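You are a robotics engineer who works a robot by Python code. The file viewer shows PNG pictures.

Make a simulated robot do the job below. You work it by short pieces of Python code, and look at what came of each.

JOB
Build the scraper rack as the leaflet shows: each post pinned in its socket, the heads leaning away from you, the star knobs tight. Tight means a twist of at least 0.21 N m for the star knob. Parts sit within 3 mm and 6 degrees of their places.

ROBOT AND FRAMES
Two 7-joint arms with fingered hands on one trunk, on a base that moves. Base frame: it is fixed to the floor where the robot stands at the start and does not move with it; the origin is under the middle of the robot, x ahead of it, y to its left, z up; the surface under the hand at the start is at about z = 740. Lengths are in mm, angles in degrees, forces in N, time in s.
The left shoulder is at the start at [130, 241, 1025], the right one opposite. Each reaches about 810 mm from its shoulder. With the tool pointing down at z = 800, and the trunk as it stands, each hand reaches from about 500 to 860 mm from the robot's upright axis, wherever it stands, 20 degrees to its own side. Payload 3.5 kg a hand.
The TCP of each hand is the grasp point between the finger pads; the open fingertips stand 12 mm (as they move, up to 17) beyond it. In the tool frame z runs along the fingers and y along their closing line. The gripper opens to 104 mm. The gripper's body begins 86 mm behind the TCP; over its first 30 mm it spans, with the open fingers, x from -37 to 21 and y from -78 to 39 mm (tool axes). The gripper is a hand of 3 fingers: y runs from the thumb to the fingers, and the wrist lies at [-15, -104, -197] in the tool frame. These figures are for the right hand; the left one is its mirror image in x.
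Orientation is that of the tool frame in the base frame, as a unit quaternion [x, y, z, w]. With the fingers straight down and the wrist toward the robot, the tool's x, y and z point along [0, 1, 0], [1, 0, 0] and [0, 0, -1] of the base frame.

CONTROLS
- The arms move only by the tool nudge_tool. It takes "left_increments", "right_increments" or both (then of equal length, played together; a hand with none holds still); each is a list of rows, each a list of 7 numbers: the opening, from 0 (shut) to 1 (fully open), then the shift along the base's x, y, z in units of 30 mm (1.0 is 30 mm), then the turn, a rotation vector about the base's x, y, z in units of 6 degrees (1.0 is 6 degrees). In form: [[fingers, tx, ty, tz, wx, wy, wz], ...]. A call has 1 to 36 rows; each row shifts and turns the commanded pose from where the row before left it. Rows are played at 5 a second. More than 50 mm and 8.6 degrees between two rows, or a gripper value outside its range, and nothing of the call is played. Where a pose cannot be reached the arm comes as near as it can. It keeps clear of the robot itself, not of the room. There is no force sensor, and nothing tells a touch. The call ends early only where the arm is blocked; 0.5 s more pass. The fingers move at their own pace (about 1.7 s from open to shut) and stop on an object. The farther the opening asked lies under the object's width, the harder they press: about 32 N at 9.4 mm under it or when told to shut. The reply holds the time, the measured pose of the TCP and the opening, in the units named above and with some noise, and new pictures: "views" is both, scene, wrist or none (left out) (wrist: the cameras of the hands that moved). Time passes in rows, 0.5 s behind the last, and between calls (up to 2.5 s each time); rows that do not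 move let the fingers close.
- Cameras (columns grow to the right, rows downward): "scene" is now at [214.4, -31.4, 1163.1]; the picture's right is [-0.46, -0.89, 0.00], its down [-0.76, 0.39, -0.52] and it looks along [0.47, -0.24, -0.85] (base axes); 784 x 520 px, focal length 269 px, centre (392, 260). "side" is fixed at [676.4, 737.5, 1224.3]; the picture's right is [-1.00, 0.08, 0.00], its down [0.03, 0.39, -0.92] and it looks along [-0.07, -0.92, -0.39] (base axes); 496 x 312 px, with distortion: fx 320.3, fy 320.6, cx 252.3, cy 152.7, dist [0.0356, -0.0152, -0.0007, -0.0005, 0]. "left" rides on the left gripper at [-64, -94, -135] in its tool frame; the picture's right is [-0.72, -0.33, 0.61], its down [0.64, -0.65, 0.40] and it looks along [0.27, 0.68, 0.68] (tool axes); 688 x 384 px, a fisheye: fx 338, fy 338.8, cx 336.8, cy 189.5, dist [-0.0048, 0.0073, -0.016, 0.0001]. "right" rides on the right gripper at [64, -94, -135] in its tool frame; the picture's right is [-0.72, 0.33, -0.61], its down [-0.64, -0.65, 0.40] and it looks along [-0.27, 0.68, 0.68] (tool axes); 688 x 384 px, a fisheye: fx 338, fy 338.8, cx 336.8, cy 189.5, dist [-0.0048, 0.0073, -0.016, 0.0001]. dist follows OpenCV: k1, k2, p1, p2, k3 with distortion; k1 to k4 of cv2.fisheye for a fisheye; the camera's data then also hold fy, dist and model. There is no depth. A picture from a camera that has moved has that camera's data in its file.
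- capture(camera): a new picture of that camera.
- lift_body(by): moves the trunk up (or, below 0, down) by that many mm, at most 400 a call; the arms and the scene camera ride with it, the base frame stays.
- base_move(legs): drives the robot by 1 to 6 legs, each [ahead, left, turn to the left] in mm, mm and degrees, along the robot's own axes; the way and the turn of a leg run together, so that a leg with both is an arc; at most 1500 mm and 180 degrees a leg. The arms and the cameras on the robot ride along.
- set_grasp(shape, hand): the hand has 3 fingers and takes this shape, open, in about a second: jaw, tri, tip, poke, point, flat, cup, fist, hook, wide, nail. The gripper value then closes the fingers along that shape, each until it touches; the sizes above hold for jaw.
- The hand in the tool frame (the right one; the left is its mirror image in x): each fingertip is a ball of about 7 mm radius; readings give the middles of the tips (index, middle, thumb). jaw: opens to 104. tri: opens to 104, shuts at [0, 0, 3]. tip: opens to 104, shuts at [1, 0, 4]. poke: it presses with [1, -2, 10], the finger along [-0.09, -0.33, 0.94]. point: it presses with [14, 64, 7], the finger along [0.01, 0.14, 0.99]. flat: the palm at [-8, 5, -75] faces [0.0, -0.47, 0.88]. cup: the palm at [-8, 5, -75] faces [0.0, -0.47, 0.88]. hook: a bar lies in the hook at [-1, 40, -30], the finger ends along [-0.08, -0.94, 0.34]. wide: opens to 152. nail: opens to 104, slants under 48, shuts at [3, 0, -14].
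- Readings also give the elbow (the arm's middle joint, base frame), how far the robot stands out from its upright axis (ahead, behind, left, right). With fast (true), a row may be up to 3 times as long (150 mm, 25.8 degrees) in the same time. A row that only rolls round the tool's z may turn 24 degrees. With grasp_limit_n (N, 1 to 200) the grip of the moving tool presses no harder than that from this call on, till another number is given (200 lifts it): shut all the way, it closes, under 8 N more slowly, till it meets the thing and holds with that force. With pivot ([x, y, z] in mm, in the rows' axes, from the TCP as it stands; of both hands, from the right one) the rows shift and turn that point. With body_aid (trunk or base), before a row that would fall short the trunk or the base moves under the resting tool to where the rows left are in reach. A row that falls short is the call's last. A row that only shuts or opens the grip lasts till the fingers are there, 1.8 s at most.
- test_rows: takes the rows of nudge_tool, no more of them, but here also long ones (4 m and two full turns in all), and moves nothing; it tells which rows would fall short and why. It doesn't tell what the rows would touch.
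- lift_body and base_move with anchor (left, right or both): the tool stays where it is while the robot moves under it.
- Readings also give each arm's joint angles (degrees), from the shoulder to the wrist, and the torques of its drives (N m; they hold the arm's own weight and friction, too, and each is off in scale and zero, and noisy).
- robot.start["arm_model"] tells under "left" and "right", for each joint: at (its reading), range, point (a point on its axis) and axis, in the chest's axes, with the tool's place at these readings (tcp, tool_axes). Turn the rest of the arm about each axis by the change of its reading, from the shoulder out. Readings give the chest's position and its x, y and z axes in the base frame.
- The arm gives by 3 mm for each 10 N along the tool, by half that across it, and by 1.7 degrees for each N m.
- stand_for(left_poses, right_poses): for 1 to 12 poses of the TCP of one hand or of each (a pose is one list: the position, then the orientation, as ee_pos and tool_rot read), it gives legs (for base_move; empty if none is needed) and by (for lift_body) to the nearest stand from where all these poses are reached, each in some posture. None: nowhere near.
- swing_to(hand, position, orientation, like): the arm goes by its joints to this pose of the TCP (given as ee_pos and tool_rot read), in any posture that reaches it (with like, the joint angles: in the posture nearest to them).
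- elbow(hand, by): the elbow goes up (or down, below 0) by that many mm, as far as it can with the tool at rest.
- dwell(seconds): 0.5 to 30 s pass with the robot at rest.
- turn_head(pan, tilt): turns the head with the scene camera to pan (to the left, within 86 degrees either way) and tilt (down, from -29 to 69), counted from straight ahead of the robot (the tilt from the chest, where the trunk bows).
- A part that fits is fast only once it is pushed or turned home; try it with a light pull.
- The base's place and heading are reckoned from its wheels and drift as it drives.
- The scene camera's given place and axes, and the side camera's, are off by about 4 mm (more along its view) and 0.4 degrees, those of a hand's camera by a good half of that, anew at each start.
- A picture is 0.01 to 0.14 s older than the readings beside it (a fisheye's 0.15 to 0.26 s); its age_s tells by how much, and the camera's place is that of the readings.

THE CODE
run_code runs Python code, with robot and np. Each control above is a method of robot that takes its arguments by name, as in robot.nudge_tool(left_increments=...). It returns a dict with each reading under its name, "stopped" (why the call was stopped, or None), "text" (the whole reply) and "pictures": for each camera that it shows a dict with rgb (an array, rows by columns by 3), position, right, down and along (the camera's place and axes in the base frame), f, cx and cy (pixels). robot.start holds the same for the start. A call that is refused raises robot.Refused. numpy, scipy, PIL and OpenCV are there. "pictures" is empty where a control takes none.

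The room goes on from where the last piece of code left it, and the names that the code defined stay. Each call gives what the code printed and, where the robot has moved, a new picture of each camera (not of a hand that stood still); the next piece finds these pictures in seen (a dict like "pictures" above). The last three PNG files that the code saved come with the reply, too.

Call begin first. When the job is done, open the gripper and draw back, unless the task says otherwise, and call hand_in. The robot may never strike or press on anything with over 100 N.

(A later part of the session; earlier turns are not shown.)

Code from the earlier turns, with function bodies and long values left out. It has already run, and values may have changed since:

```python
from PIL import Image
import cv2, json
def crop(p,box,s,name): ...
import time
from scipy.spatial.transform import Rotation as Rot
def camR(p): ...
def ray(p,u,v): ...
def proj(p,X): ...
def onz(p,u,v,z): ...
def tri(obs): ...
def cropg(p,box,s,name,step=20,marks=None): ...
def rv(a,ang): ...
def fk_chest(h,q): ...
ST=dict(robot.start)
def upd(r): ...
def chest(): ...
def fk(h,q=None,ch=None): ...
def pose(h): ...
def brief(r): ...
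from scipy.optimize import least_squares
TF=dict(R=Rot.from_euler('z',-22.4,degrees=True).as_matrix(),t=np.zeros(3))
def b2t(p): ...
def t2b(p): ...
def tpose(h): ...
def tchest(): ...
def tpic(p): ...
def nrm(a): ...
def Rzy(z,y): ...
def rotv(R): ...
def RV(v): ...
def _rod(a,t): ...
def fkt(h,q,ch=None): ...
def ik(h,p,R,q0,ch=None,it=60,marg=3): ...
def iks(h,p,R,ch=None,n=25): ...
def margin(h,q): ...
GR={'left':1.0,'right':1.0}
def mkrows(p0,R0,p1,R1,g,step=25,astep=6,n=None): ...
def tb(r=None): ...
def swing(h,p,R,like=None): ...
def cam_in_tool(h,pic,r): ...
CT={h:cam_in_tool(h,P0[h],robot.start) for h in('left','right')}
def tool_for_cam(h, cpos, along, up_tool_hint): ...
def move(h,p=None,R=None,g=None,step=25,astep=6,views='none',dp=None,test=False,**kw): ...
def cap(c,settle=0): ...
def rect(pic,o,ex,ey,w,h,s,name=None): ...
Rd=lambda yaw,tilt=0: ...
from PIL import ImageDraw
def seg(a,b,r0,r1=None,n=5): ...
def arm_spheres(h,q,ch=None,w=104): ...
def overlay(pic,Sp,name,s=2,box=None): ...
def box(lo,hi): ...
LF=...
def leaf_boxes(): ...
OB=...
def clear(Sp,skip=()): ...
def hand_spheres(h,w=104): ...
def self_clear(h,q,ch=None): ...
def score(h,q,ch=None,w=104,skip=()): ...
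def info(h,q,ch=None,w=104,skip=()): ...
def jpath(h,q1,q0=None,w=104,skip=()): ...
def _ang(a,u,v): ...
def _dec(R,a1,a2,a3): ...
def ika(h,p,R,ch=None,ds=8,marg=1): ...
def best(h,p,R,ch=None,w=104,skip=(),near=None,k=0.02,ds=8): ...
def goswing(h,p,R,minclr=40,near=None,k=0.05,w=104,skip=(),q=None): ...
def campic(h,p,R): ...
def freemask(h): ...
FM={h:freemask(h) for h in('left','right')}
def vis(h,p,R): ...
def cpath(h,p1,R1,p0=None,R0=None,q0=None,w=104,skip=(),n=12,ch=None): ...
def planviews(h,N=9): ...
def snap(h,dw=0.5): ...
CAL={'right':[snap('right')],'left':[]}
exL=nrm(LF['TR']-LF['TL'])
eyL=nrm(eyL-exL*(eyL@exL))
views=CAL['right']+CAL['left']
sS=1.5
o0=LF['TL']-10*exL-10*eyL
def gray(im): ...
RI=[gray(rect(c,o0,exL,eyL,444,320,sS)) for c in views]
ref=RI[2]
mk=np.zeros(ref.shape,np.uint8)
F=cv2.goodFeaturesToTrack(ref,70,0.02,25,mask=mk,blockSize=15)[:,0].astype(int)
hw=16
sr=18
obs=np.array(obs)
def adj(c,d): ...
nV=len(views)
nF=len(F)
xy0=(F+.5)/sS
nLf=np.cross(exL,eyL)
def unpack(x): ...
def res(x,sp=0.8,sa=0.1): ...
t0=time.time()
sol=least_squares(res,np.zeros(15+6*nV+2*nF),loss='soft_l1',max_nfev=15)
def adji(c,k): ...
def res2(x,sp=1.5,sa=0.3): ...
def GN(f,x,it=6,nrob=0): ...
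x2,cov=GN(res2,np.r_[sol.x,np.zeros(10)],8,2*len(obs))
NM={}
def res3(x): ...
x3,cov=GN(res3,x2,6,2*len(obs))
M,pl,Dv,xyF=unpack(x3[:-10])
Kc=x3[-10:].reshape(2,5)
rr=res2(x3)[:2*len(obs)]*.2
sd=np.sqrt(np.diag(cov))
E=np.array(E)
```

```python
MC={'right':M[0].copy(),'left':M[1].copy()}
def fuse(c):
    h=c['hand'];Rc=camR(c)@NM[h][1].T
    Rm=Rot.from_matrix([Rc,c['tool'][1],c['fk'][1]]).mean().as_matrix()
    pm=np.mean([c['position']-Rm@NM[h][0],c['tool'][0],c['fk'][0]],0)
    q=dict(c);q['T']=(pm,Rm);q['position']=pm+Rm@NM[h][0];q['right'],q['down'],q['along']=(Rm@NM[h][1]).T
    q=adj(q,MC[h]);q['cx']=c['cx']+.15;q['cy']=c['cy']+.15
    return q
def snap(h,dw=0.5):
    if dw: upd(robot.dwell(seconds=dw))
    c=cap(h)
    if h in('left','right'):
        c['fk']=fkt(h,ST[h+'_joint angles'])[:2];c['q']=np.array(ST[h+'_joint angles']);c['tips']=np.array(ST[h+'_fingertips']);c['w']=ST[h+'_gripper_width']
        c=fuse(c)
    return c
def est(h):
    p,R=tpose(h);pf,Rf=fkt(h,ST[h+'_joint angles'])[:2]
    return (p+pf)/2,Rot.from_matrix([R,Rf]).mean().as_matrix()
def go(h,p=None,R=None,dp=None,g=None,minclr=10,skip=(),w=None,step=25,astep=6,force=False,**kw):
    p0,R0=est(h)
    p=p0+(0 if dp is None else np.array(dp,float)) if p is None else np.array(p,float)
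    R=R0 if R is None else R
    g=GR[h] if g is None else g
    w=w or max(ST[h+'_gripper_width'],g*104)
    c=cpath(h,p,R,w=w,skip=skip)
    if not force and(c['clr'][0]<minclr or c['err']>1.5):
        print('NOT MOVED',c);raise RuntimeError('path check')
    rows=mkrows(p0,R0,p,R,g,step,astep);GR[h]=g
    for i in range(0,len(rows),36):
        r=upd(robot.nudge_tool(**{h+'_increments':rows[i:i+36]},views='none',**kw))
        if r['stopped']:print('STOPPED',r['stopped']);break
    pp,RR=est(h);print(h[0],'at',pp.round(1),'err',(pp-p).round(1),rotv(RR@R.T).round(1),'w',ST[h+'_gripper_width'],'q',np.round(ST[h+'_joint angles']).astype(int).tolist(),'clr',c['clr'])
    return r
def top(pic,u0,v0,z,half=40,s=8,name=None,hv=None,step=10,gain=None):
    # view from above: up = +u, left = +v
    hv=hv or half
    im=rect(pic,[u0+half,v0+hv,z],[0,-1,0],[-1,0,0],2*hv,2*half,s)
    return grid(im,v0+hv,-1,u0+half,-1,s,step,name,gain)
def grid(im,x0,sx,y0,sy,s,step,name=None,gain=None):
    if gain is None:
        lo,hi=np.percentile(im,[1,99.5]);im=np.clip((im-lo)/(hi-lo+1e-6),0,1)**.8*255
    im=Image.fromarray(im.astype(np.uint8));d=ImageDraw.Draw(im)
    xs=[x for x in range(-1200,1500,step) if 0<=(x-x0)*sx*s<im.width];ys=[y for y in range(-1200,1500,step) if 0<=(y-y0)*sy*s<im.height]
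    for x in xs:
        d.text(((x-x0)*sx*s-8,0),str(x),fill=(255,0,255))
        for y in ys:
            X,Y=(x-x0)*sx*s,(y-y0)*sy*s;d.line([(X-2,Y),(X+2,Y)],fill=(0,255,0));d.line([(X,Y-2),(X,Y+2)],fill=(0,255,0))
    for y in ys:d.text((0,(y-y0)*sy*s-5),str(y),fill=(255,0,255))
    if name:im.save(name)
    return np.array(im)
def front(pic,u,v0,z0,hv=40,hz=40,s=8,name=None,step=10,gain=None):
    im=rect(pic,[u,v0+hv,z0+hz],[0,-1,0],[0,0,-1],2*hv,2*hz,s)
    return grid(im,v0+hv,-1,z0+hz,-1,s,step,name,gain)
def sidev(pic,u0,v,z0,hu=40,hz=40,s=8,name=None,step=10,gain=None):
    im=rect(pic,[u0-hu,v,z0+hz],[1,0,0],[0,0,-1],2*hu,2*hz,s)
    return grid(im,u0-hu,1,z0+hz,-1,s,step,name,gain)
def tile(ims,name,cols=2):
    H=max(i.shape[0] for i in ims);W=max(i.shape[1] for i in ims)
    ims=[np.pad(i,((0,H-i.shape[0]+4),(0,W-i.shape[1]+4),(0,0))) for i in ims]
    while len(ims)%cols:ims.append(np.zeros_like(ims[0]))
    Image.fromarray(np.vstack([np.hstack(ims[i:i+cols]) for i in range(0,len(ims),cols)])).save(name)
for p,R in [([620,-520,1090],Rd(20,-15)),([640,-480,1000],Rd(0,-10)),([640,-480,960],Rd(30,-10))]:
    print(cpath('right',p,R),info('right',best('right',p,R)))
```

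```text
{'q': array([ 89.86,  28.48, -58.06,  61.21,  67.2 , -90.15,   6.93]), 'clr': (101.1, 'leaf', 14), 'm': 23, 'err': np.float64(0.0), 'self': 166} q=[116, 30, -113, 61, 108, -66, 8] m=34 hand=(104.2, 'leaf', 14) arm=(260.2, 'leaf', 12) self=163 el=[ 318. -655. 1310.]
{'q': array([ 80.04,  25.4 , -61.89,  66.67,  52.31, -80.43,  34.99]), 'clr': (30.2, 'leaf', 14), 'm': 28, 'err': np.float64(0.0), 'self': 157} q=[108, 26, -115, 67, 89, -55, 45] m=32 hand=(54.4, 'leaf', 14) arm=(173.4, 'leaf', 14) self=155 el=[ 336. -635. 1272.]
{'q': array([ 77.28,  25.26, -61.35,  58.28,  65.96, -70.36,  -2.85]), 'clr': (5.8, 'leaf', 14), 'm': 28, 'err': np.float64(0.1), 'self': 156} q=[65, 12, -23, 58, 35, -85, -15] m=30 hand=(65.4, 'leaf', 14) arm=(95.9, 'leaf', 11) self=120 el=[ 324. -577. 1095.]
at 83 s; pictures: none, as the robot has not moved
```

```python
SVW=[]
for p,R in [([620,-520,1090],Rd(20,-15)),([660,-490,960],Rd(15,-10)),([660,-330,960],Rd(0,-10)),([650,-260,1080],Rd(20,-15))]:
    go('right',p,R,minclr=25);SVW.append(snap('right'))
tile([c['rgb'] for c in SVW],'a.png')
tile([top(SVW[0],617,-414,815,30,7,hv=45),top(SVW[1],617,-414,815,30,7,hv=45),top(SVW[2],617,-167,815,30,7,hv=45),top(SVW[3],617,-167,815,30,7,hv=45)],'b.png')
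```

```text
r at [ 618.7 -520.8 1090.6] err [-1.3 -0.8  0.6] [ 0.1  0.2 -0. ] w 104.1 q [90, 29, -60, 61, 69, -90, 7] clr (101.1, 'leaf', 14)
r at [ 661.4 -490.7  958.5] err [ 1.4 -0.7 -1.5] [-0.1  0.3  0.3] w 104.1 q [79, 22, -63, 51, 61, -69, 10] clr (60.9, 'leaf', 14)
r at [ 659.7 -329.5  962.4] err [-0.3  0.5  2.4] [-0.1 -0.  -0.2] w 104.1 q [84, -2, -71, 37, 51, -71, 40] clr (80.1, 'leaf', 14)
NOT MOVED {'q': array([102.01, -21.24, -65.89,   3.8 ,  65.38, -74.12,   5.46]), 'clr': (83.9, 'leaf', 14), 'm': 2, 'err': np.float64(21.9), 'self': 46}
Traceback (most recent call last):
  File "code27", line 4, in <module>
    go('right',p,R,minclr=25);SVW.append(snap('right'))
    ~~^^^^^^^^^^^^^^^^^^^^^^^
  File "code26", line 28, in go
    print('NOT MOVED',c);raise RuntimeError('path check')
                         ^^^^^^^^^^^^^^^^^^^^^^^^^^^^^^^^
RuntimeError: path check
at 91 s; pictures: scene, right, side
```

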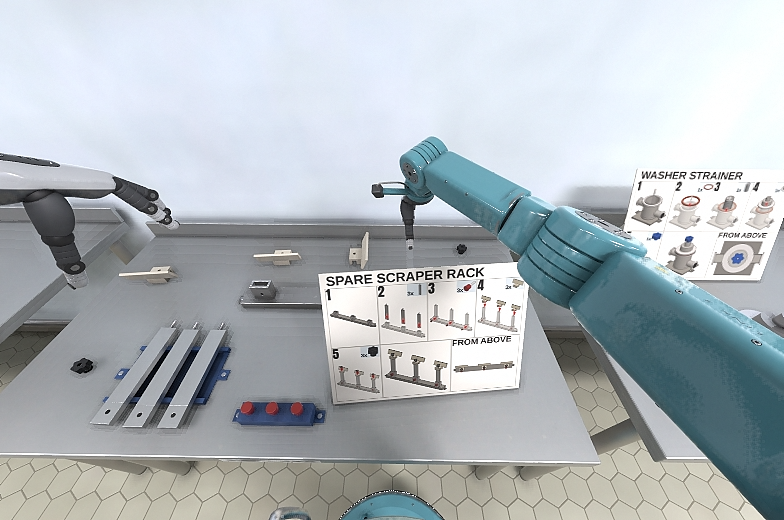

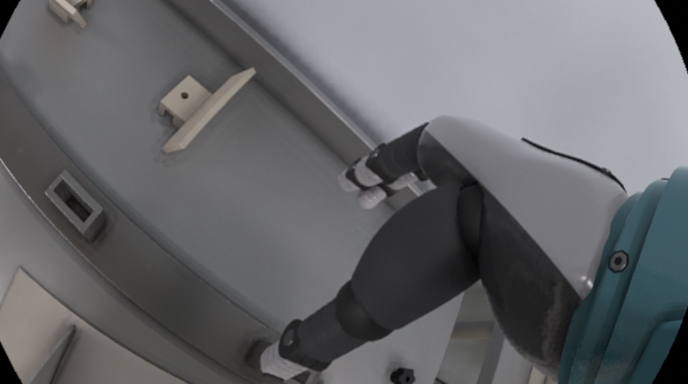

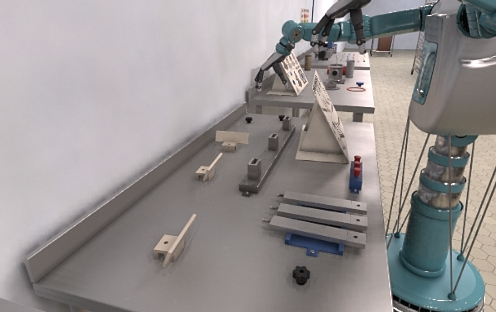

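```python
tile([c['rgb'] for c in SVW],'a.png')
tile([top(SVW[0],617,-414,815,30,7,hv=45),top(SVW[1],617,-414,815,30,7,hv=45),top(SVW[2],617,-167,815,30,7,hv=45),top(SVW[1],617,-167,815,30,7,hv=45)],'b.png')
```

```text
at 91 s; pictures: a.png, b.png
```

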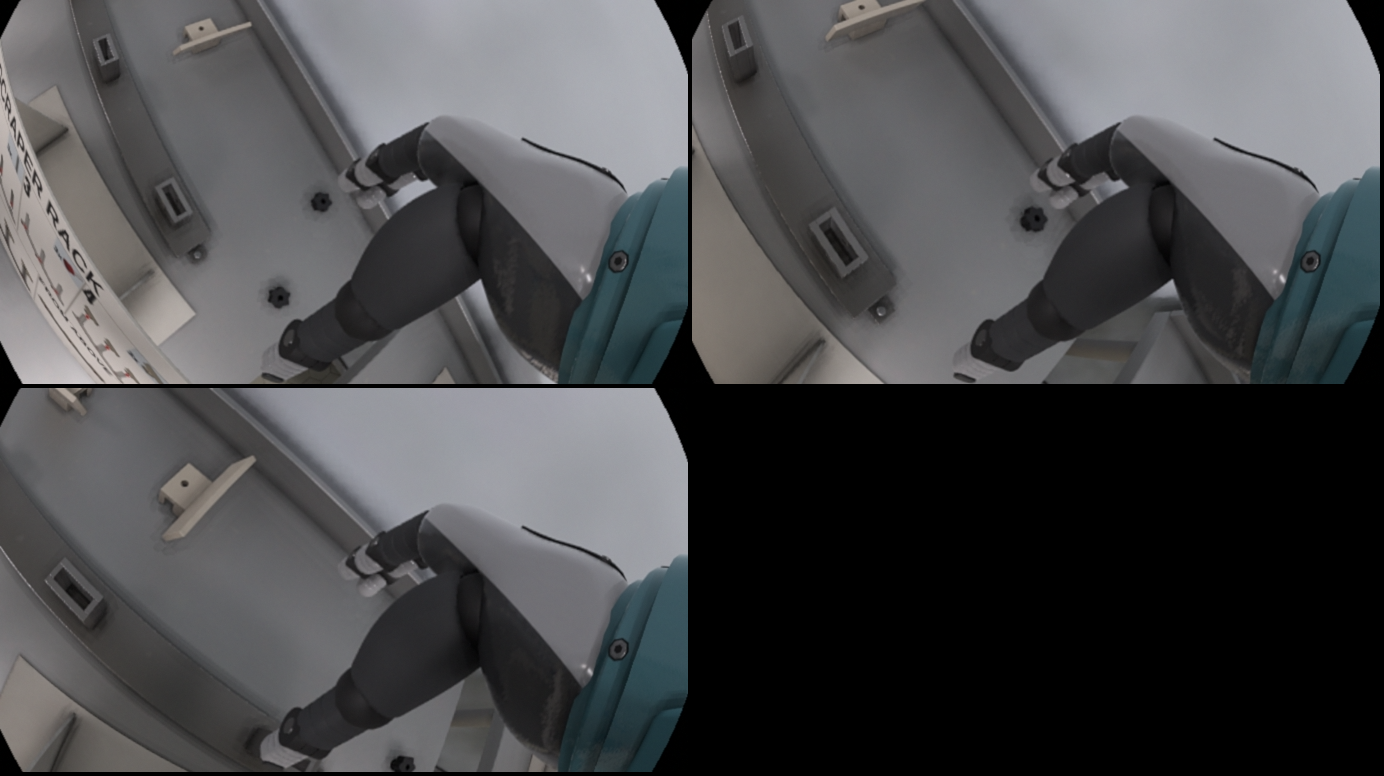

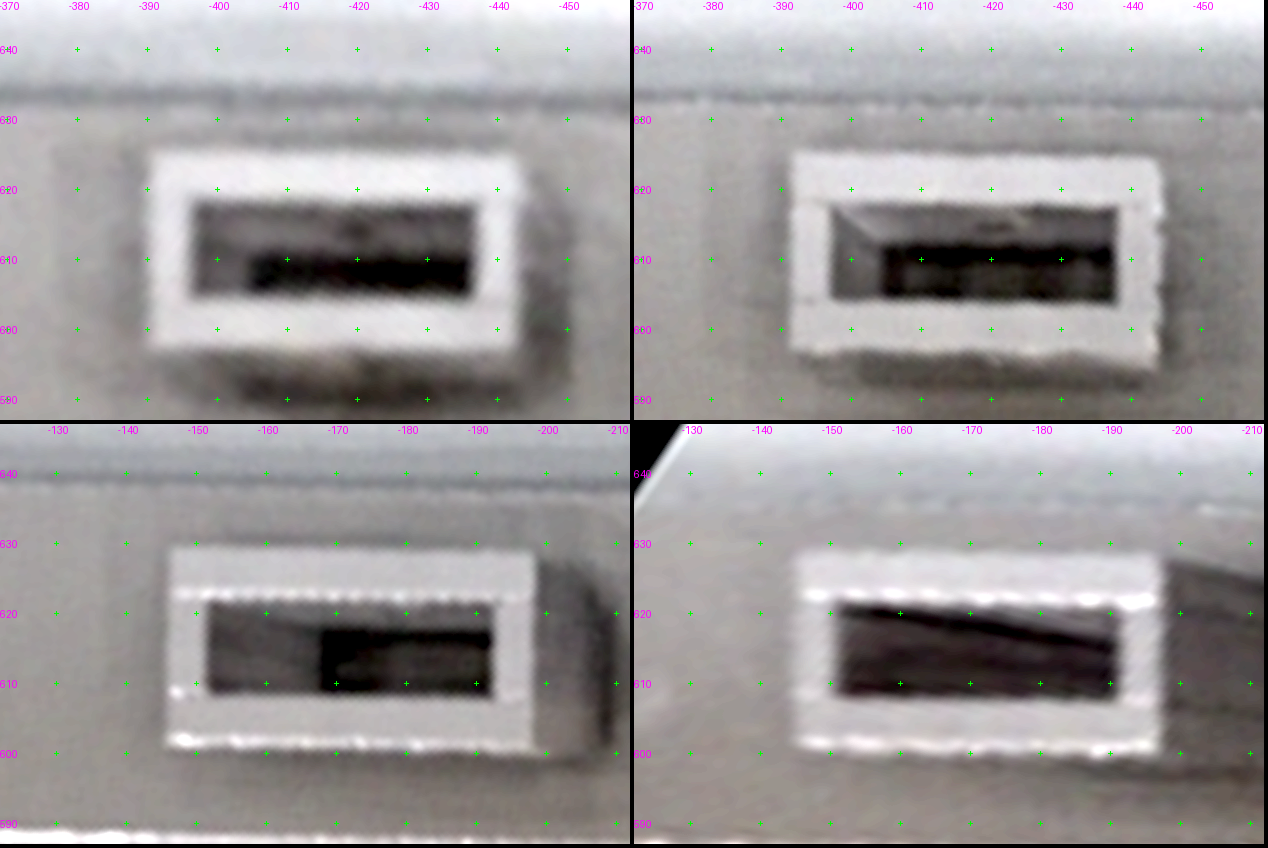

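```python
from scipy.ndimage import map_coordinates
def gimg(c):
    if 'g' not in c: c['g']=cv2.GaussianBlur(cv2.cvtColor(c['rgb'],cv2.COLOR_RGB2GRAY).astype(np.float32),(0,0),0.6)
    return c['g']
def edgefit(model,x0,pics,prior,search=(4,2,1.2,1.2),minc=1.5,verbose=True,mask=None):
    """model(x,ci)-> list of (A,B,pol,inside) ; pol=+1: brighter on the side of point 'inside', -1 darker, 0 any"""
    x0=np.array(x0,float);x=x0.copy();prior=np.array(prior,float)
    for sr in search:
        ob=[]
        for ci,c in enumerate(pics):
            g=gimg(c)
            for ei,(A,B,pol,ins) in enumerate(model(x,ci)):
                a,b,i_=proj(c,[A,B,ins]);L_=np.linalg.norm(b-a);n=int(np.clip(L_/3,1,14))
                for t in (np.arange(n)+.5)/n*.8+.1:
                    P=A+(B-A)*t;u,u2=proj(c,[P,P+(B-A)*.01]);d=nrm(u2-u);nn=np.array([-d[1],d[0]])
                    if (i_-u)@nn<0:nn=-nn
                    if not(5<u[0]<g.shape[1]-5 and 5<u[1]<g.shape[0]-5):continue
                    if mask is not None and not mask(ci,u):continue
                    s=np.arange(-sr-.5,sr+.51,.25);pr=0
                    for o in(-1,0,1):
                        pp=u+np.outer(s,nn)+o*d;pr=pr+map_coordinates(g,[pp[:,1],pp[:,0]],order=1)/3
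                    gr=pr[4:]-pr[:-4];gr=gr*pol if pol else np.abs(gr);k=gr.argmax()
                    if gr[k]<minc or k==0 or k==len(gr)-1:continue
                    lo=max(0,k-4);hi=min(len(gr),k+5);w_=np.clip(gr[lo:hi]-.6*gr[k],0,None);sk=(s[2:-2][lo:hi]*w_).sum()/w_.sum()
                    ob.append((ci,ei,t,u+sk*nn,nn))
        def f(x):
            Ms=[model(x,ci) for ci in range(len(pics))];r=[]
            for ci in range(len(pics)):
                o=[q for q in ob if q[0]==ci]
                if not o:continue
                P=np.array([Ms[ci][e][0]+(Ms[ci][e][1]-Ms[ci][e][0])*t for _,e,t,_,_ in o])
                r.append(((proj(pics[ci],P)-np.array([q[3] for q in o]))*np.array([q[4] for q in o])).sum(1)/.3)
            return np.r_[np.concatenate(r),(x-x0)/prior]
        x,cov=GN(f,x,5,len(ob))
    rr=f(x)[:len(ob)]*.3
    if verbose:print('fit',x.round(2),'sd',np.sqrt(np.diag(cov)).round(2),'n',len(ob),'med',np.median(np.abs(rr)).round(2))
    return x
def rectedges(c,R,hx,hy,pol):
    P=[c+R@np.array([sx*hx,sy*hy,0]) for sx,sy in((1,1),(1,-1),(-1,-1),(-1,1))]
    return [(P[i],P[(i+1)%4],pol,c) for i in range(4)]
def sockmodel(x,ci=0):
    c=np.array(x[:3]);R=RV([0,0,x[3]]);dims=x[4:8] if len(x)>4 else SD
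    return rectedges(c,R,dims[0]/2,dims[1]/2,-1)+rectedges(c,R,dims[2]/2,dims[3]/2,1)
def draw(c,edges,s=6,pad=15,name=None,box=None):
    L_=[proj(c,np.linspace(e[0],e[1],8)) for e in edges];A=np.vstack(L_)
    box=box or tuple(int(v) for v in (*(A.min(0)-pad),*(A.max(0)+pad)))
    im=np.array(Image.fromarray(c['rgb']).crop(box)).astype(float);lo,hi=np.percentile(im,[1,99.5]);im=(np.clip((im-lo)/(hi-lo+1e-6),0,1)**.8*255).astype(np.uint8)
    im=Image.fromarray(im);im=im.resize((int(im.width*s),int(im.height*s)),Image.BICUBIC);d=ImageDraw.Draw(im)
    for l in L_:d.line([tuple(p) for p in (l-box[:2]+.5)*s],fill=(255,0,0))
    if name:im.save(name)
    return np.array(im)
x3_=edgefit(sockmodel,[611.2,-417,815,-.8,13.5,41,28.5,53],SVW[:2],[5,5,5,3,2,2,2,2],search=(2,1.5,1.2))
x2_=edgefit(sockmodel,[615,-171.5,815,-.8,13.5,41,28.5,53],SVW,[5,5,5,3,2,2,2,2],search=(2,1.5,1.2))
tile([top(SVW[2],798,-160,766,75,4),top(SVW[1],798,-160,766,75,4),top(SVW[0],798,-160,766,75,4),top(SVW[0],500,-370,743,110,2.6,hv=240,step=20)],'a.png')
tile([top(SVW[0],683,-613,765,35,6),top(fuse(CAL['right'][0]),683,-613,765,35,6),top(SVW[0],835,-528,765,35,6),top(SVW[1],835,-528,765,35,6)],'b.png')
```

```text
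fit [ 609.59 -418.68  825.54   -0.93   13.56   39.61   27.22   50.92] sd [0.14 0.13 1.13 0.16 0.1  0.21 0.13 0.22] n 151 med 0.18
fit [ 614.5  -172.49  816.5    -0.88   13.32   40.82   28.45   51.85] sd [0.04 0.09 0.18 0.15 0.09 0.16 0.09 0.11] n 192 med 0.22
at 91 s; pictures: b.png
```

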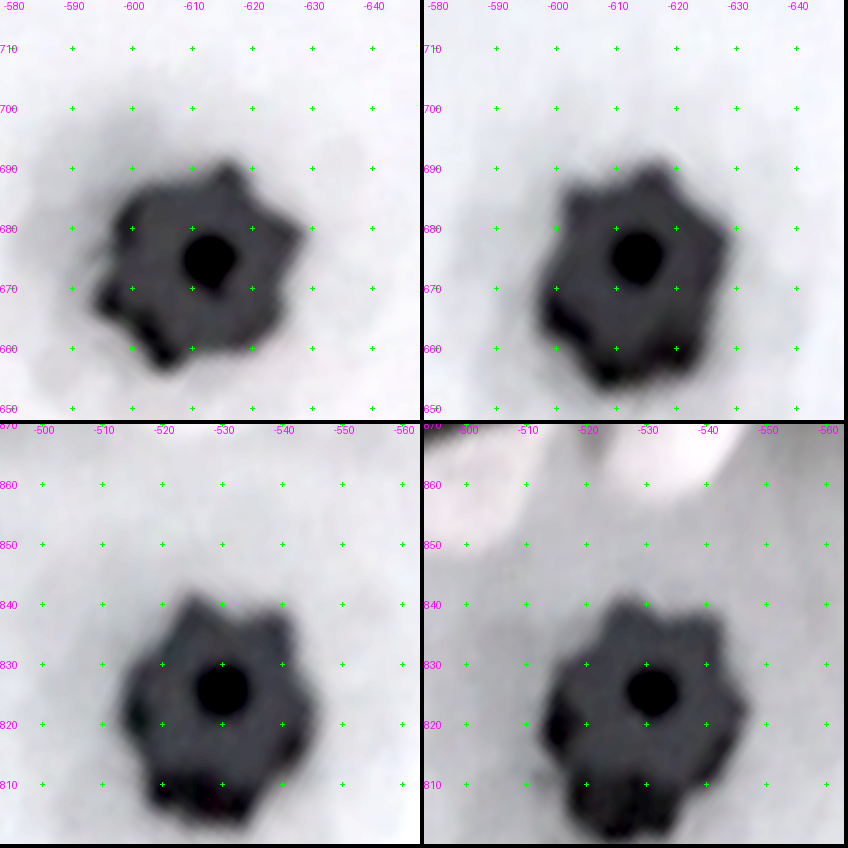

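```python
_n=[0]
def nm():
    _n[0]+=1;return f'p{_n[0]:04d}.png'
tile([top(SVW[2],798,-160,766,75,4),top(SVW[1],798,-160,766,75,4),top(SVW[0],798,-160,766,75,4),top(SVW[0],500,-370,743,110,1.25,hv=240,step=20)],nm())
cropg(SVW[2],(140,50,280,170),8,nm(),step=10)
cropg(SVW[0],(0,60,230,384),3.3,nm(),step=20)
```

```text
at 91 s; pictures: p0001.png, p0002.png, p0003.png
```

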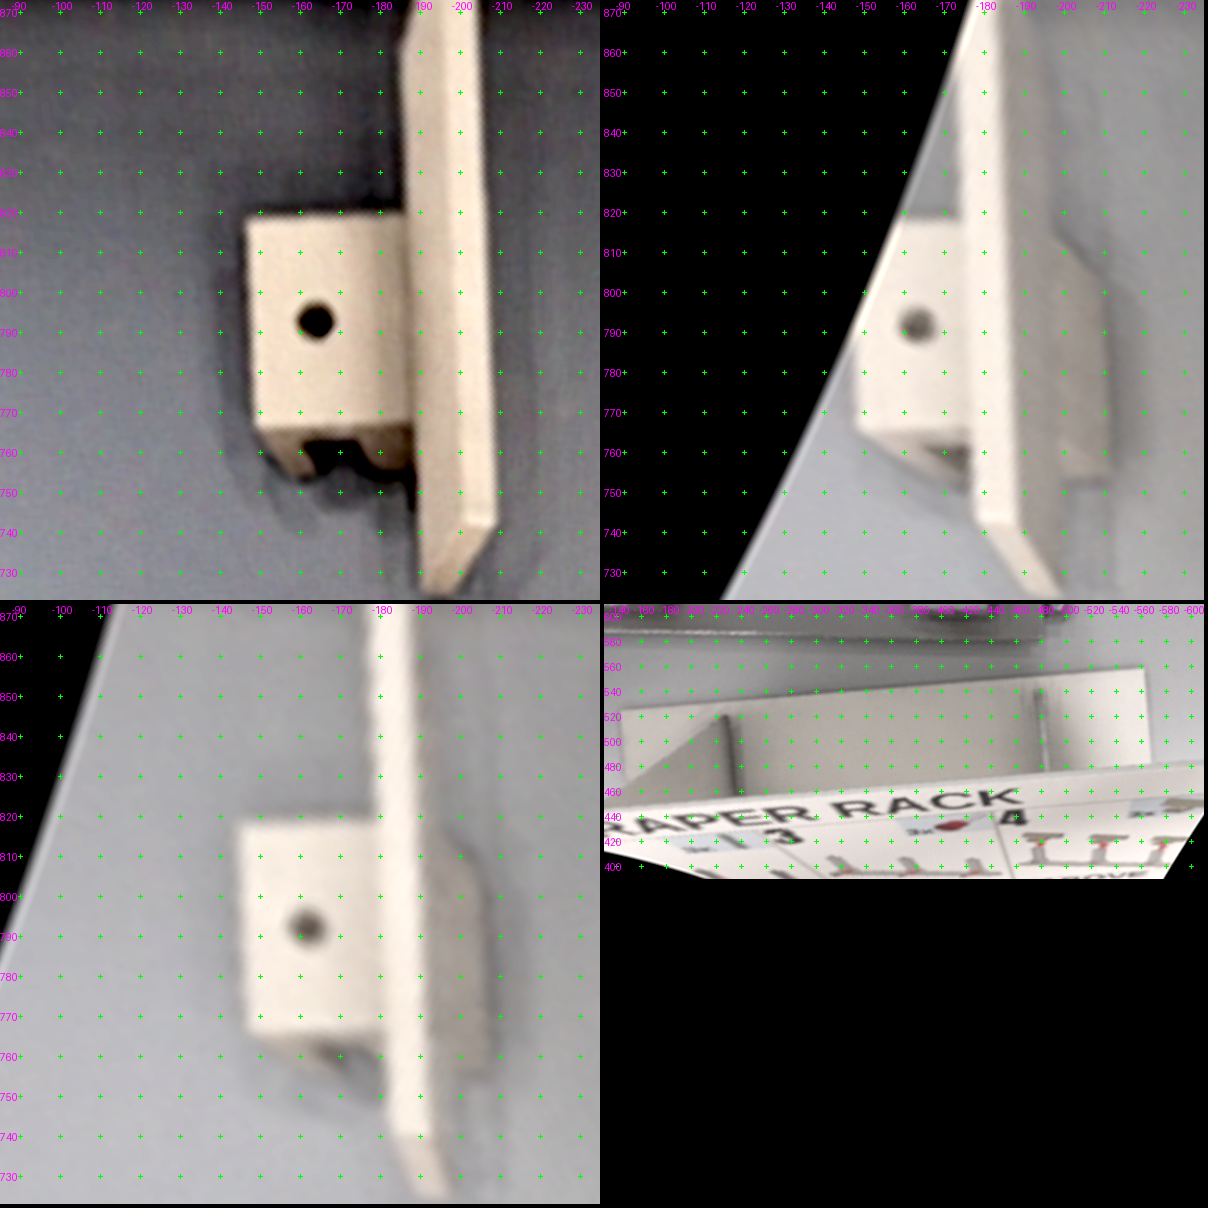

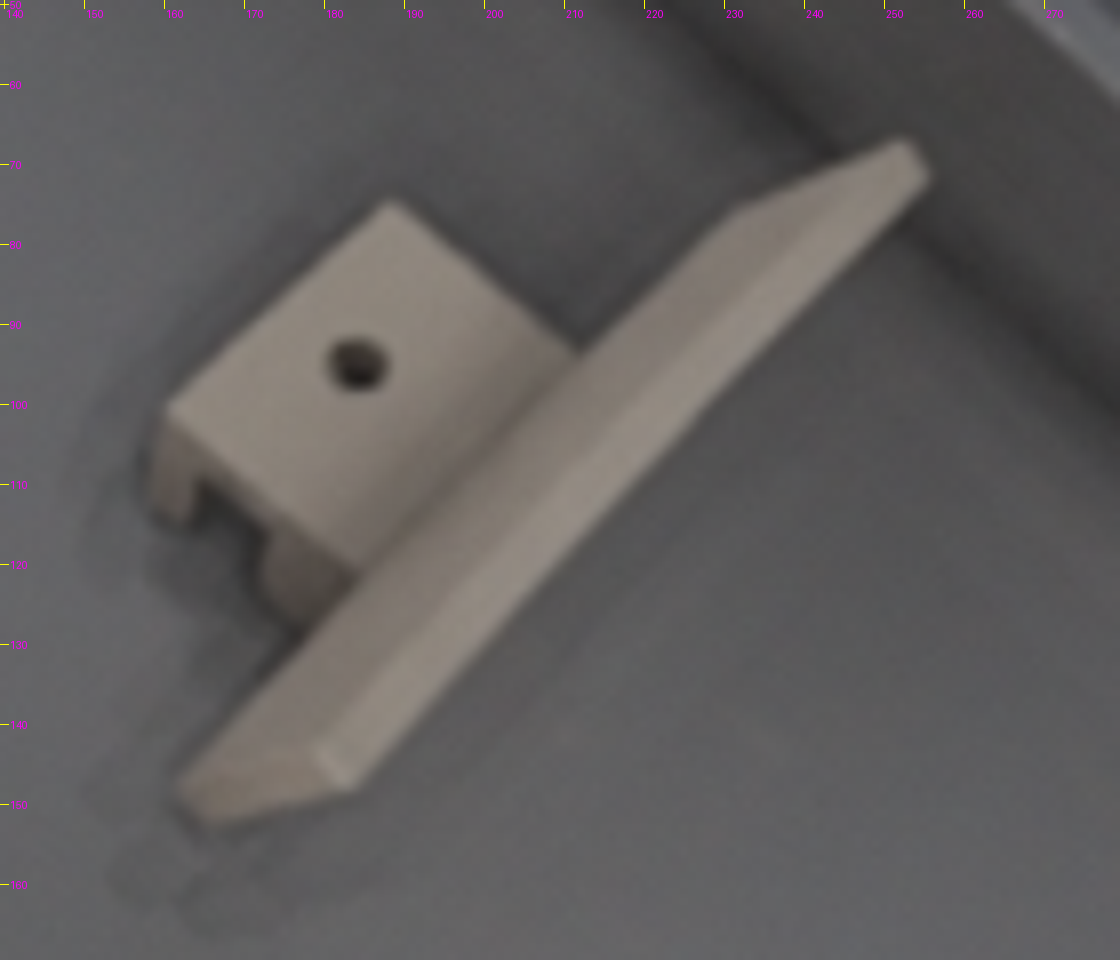

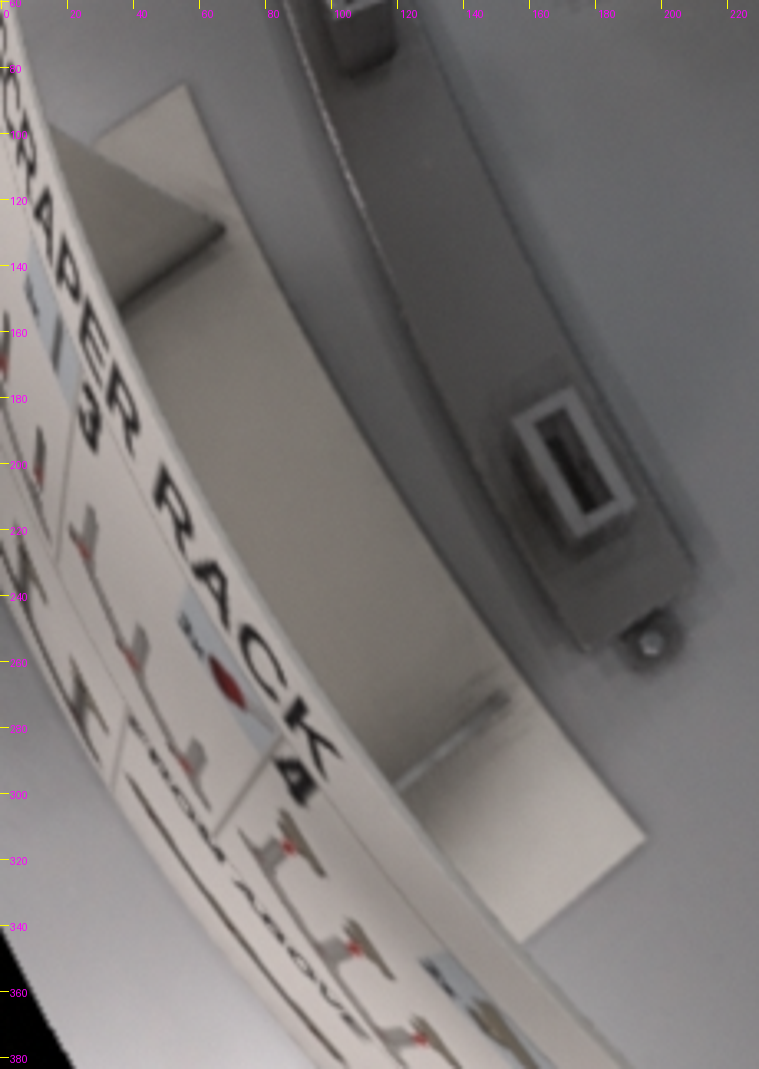

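```python
FV=[fuse(c) for c in views]
def leafmodel(x,ci=0):
    R=RV([0,0,x[3]])@RV([0,x[4],0]);ex=R@[0,-1,0];ey=R@[0,0,-1];TL=np.array(x[:3]);P=[TL,TL+ex*x[5],TL+ex*x[5]+ey*x[6],TL+ey*x[6]]
    return [(P[i],P[(i+1)%4],1,TL+ex*200+ey*150) for i in range(4)]
sel=[FV[i] for i in(1,2,3,4,5,7,11,12,14,16)]
xl=edgefit(leafmodel,[483,-143,1000,4.6,30,424,300],sel,[10,10,10,3,3,10,10],search=(6,4,2,1.5),minc=5,mask=lambda ci,u:FM[sel[ci]['hand']][int(u[1]),int(u[0])])
print([e[0] for e in leafmodel(xl)])
def reloc(meas,canon,dyaw):
    """new frame: point 'meas' (old frame) becomes 'canon'; the rack's yaw in the old frame is dyaw. returns old->new map"""
    Rz=RV([0,0,dyaw]);meas=np.array([meas[0],meas[1],0.]);canon=np.array([canon[0],canon[1],0.])
    TF['t']=t2b(meas-Rz@canon);TF['R']=TF['R']@Rz
    f=lambda p:(np.array(p,float)-meas)@Rz+canon
    def fp(c):
        q=dict(c);q['position']=f(c['position'])
        for k in('right','down','along'):q[k]=c[k]@Rz
        if 'T' in c:q['T']=(f(c['T'][0]),Rz.T@c['T'][1])
        return q
    return f,fp
f,fp=reloc([614.6,-172.2],[615,-171],-0.85)
E=[f(e[0]) for e in leafmodel(xl)];LF.update(TL=E[0],TR=E[1],BR=E[2],BL=E[3]);print(LF)
ITEMS=dict(k2=f([825.5,-530.5,765]),k3=f([675,-613,765]),h3=f([792.5,-163.5,766]),s3=f([611.2,-417.4,816]),g1=f([521,-229,744]),g2=f([542,-478,744]));print(ITEMS)
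SVW=[fp(c) for c in SVW];FV=[fp(c) for c in FV]
go('right',[620,-450,1100],Rd(0,0),minclr=25);go('right',[430,-560,1120],Rd(0,0),minclr=25);
```

```text
fit [ 482.9  -146.73 1005.9     4.64   30.14  421.02  300.07] sd [0.1  0.07 0.1  0.02 0.04 0.12 0.21] n 350 med 0.16
[array([ 482.9 , -146.73, 1005.9 ]), array([ 516.96, -566.37, 1005.9 ]), array([ 366.8 , -578.56,  746.39]), array([ 332.75, -158.92,  746.39])]
{'TL': array([ 482.94, -147.49, 1005.9 ]), 'TR': array([ 523.22, -566.57, 1005.9 ]), 'BL': array([ 332.98, -161.9 ,  746.39]), 'BR': array([ 373.26, -580.99,  746.39])}
{'k2': array([ 831.19, -526.13,  765.  ]), 'k3': array([ 681.93, -610.86,  765.  ]), 'h3': array([ 792.75, -159.66,  766.  ]), 's3': array([ 615.24, -416.22,  816.  ]), 'g1': array([ 522.25, -229.18,  744.  ]), 'g2': array([ 546.94, -477.84,  744.  ])}
r at [ 619.8 -449.4 1100.5] err [-0.2  0.6  0.5] [ 0.1 -0.   0.3] w 104.1 q [88, 30, -65, 86, 52, -87, 49] clr (70.0, 'leaf', 14)
r at [ 429.5 -558.9 1119. ] err [-0.5  1.1 -1. ] [-0.1 -0.1 -0.3] w 104.1 q [82, 68, -53, 134, 69, -94, 60] clr (93.9, 'leaf', 14)
at 95 s; pictures: scene, right, side
```

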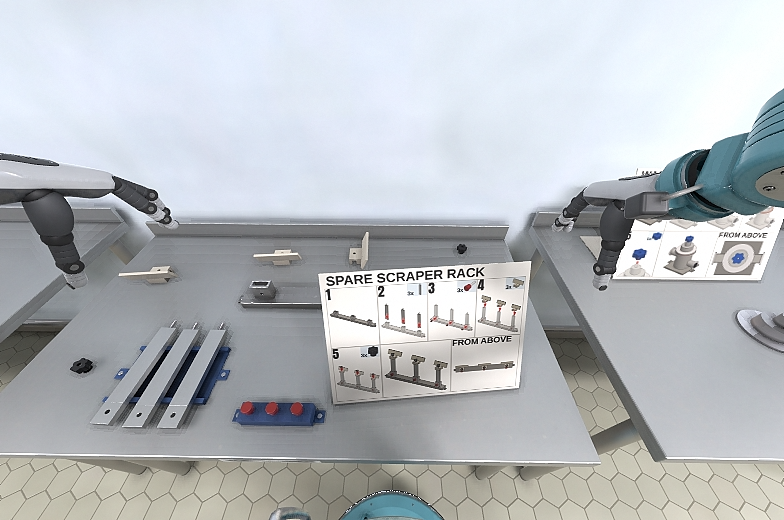

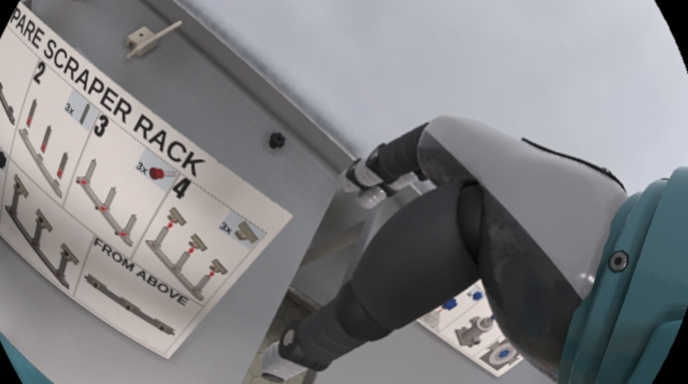

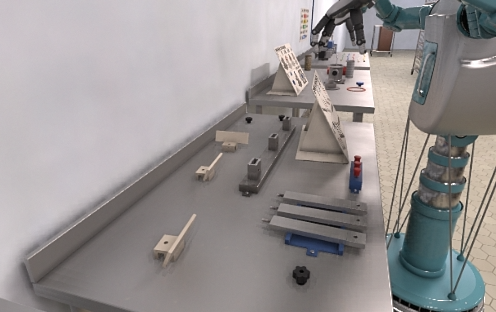

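```python
OB.update(leaf_boxes());SV=[74,-171,-416]
for i,v in enumerate(SV):OB[f'sock{i+1}']=box([601,v-26,760],[629,v+26,816])
OB['rack']=box([585,-468,740],[645,126,760])
sd_=cap('side');cropg(sd_,(340,0,496,312),4,nm(),step=20)
print(sd_['position'])
def onv(p,u,v,vv):
    d=ray(p,u,v);o=p['position'];return o+d*(vv-o[1])/d[1]
def onu(p,u,v,uu):
    d=ray(p,u,v);o=p['position'];return o+d*(uu-o[0])/d[0]
tb()
```

```text
[ 328.01  953.68 1224.3 ]
l p [ 394.8   55.4 1149.4] z [-0.007, -0.004, -1.0] y [0.944, -0.329, -0.005] w 104.0 q [74, 87, -42, 125, 93, -77, 20] el [  88.  249. 1234.]
r p [ 429.4 -558.8 1120. ] z [0.003, -0.002, -1.0] y [1.0, -0.005, 0.003] w 104.1 q [82, 68, -53, 134, 69, -94, 60] el [ 199. -803. 1207.]
base [  -0. -295.] 0.9 chest [  38. -294. 1229.] t 95.0
at 95 s; pictures: p0004.png
```

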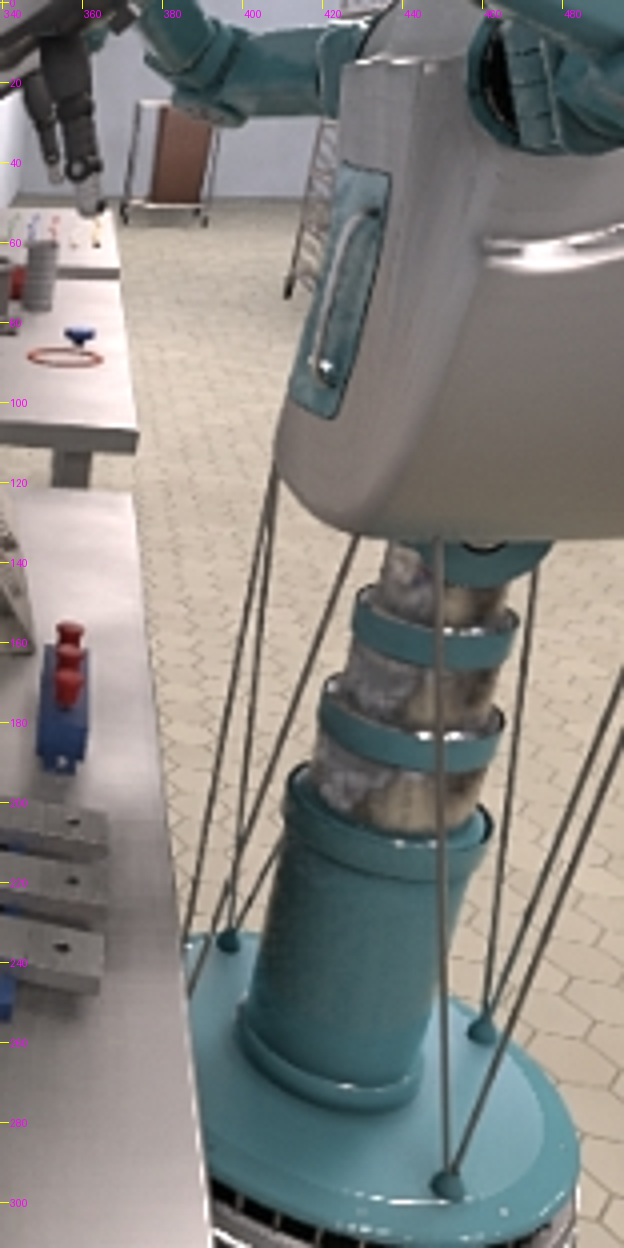

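```python
def basepose():
    x,y,a=ST['robot x, y, heading'];p=b2t([x,y,0]);return p[0],p[1],a-np.degrees(np.arctan2(TF['R'][1,0],TF['R'][0,0]))
def drive(u,v,hd=None,**kw):
    u0,v0,a0=basepose();d=RV([0,0,-a0])@np.array([u-u0,v-v0,0]);legs=[]
    if np.linalg.norm(d)>3:legs.append([d[0],d[1],0])
    if hd is not None and abs(hd-a0)>1.5:legs.append([0,0,hd-a0])
    r=upd(robot.base_move(legs=[[float(x) for x in l] for l in legs],**kw));tb(r);return r
r=drive(15,50)
r=upd(robot.turn_head(pan=0,tilt=50))
a=snap('left');b=snap('right',0)
tile([top(a,615,74,816,45,5,hv=60),top(b,615,74,816,45,5,hv=60),top(a,615,-171,816,45,5,hv=60),top(b,615,-171,816,45,5,hv=60)],nm())
```

```text
l p [ 415.2  406.2 1147.8] z [-0.005, -0.006, -1.0] y [0.943, -0.333, -0.003] w 104.0 q [74, 87, -42, 125, 93, -77, 20] el [ 109.  598. 1233.]
r p [ 445.3 -209.  1119.7] z [0.003, -0.002, -1.0] y [1.0, -0.012, 0.003] w 104.1 q [82, 68, -53, 134, 69, -94, 60] el [ 217. -451. 1212.]
base [17. 59.] 0.6 chest [  55.   59. 1231.] t 97.6
at 99 s; pictures: scene, right, left, side, p0005.png
```

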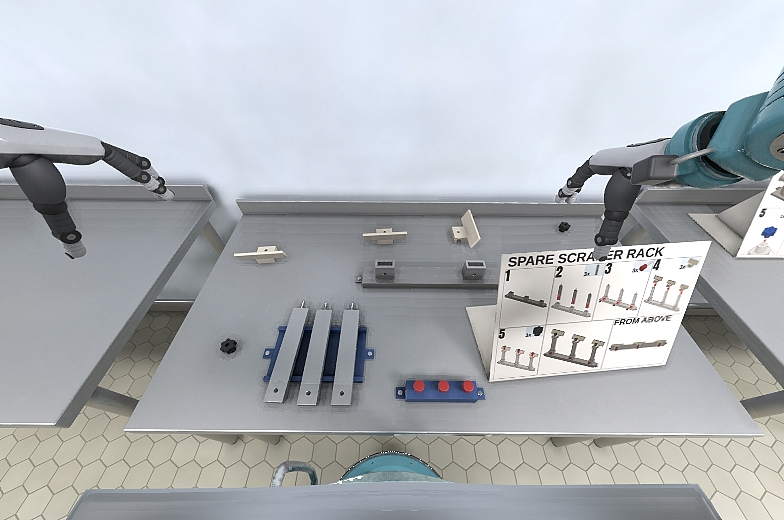

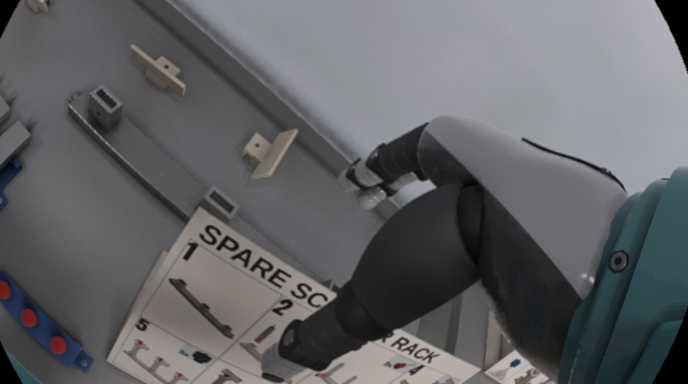

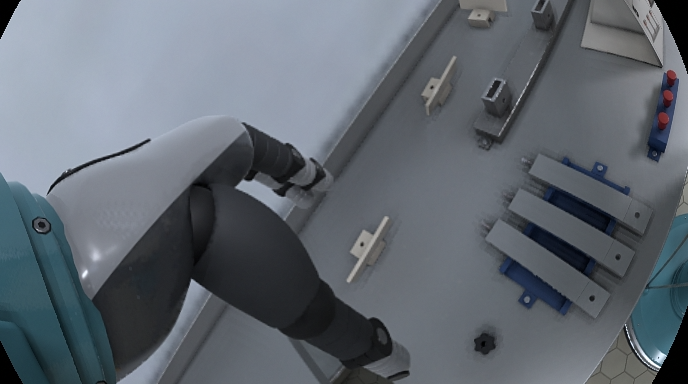

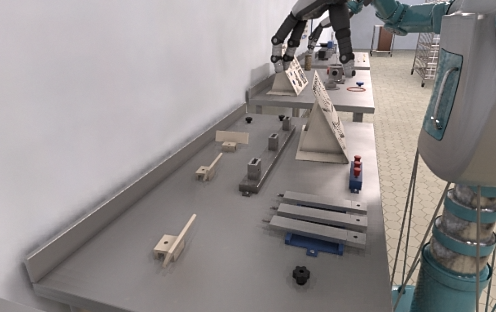

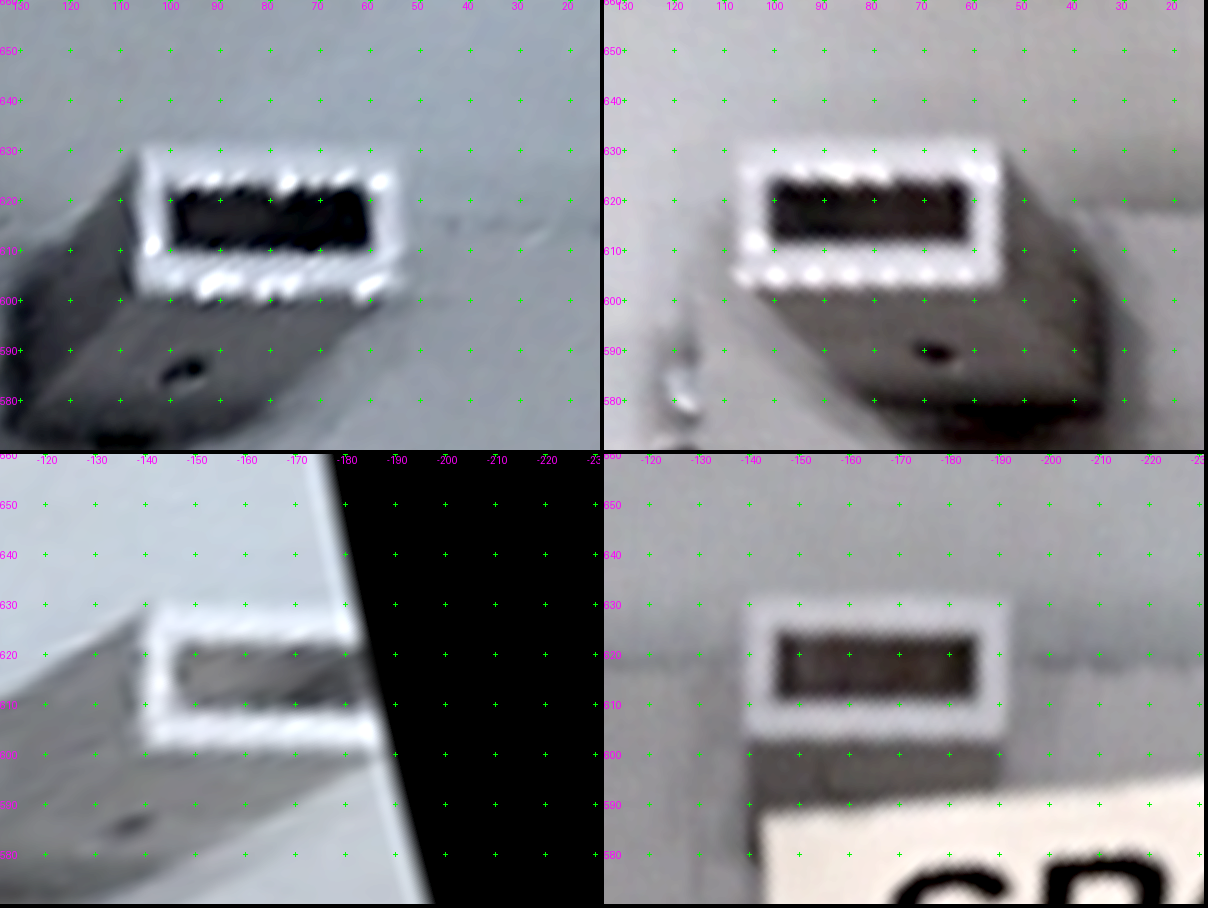

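```python
V1=[a,b]
OB['posts']=box([275,130,740],[525,330,770]);OB['pinholder']=box([290,-140,740],[335,36,800])
for h,p,R in [('left',[500,300,980],Rd(-45,-10)),('left',[450,290,900],Rd(-85,-10)),('left',[600,200,940],Rd(-30,-10)),('left',[430,160,900],Rd(-80,-20)),('left',[450,380,1000],Rd(-60,0))]:
    try:
        go(h,p,R,minclr=25);V1.append(snap(h))
    except RuntimeError:pass
for h,p,R in [('right',[560,-60,1090],Rd(0,0)),('right',[610,20,950],Rd(0,0)),('right',[520,-200,1100],Rd(0,0))]:
    try:
        go(h,p,R,minclr=25);V1.append(snap(h))
    except RuntimeError:pass
tile([c['rgb'] for c in V1[2:]],nm())
```

```text
l at [497.5 299.1 981.1] err [-2.5 -0.9  1.1] [-0.1 -0.1  0.1] w 104.0 q [66, 54, -56, 106, 75, -75, 0] clr (189.1, 'posts', 0)
l at [451.4 292.5 899.6] err [ 1.4  2.5 -0.4] [ 0.2 -0.2 -0.2] w 104.0 q [58, 53, -61, 102, 87, -72, -46] clr (108.9, 'posts', 0)
l at [599.3 198.9 939.9] err [-0.7 -1.1 -0.1] [0.1 0.1 0.3] w 104.0 q [71, 27, -64, 79, 59, -73, 15] clr (111.3, 'posts', 0)
l at [431.2 160.2 899.7] err [ 1.2  0.2 -0.3] [-0.3  0.1 -0.2] w 104.0 q [66, 32, -73, 105, 70, -80, -13] clr (96.5, 'sock1', 0)
l at [449.3 380.2 998.8] err [-0.7  0.2 -1.2] [ 0.3 -0.2  0. ] w 104.0 q [56, 76, -50, 109, 102, -62, -35] clr (108.7, 'posts', 7)
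r at [ 560.8  -61.5 1089.4] err [ 0.8 -1.5 -0.6] [-0.1  0.1 -0.2] w 104.1 q [86, 32, -66, 105, 52, -96, 64] clr (90.9, 'leaf', 14)
r at [609.2  21.3 951. ] err [-0.8  1.3  1. ] [-0.1  0.1 -0.2] w 104.1 q [76, 16, -76, 83, 36, -80, 66] clr (93.5, 'leaf', 39)
r at [ 519.  -200.4 1100. ] err [-1.  -0.4  0. ] [ 0.  -0.3  0.4] w 104.1 q [82, 59, -59, 119, 62, -89, 53] clr (37.1, 'leaf', 14)
at 121 s; pictures: scene, right, left, side, p0006.png
```

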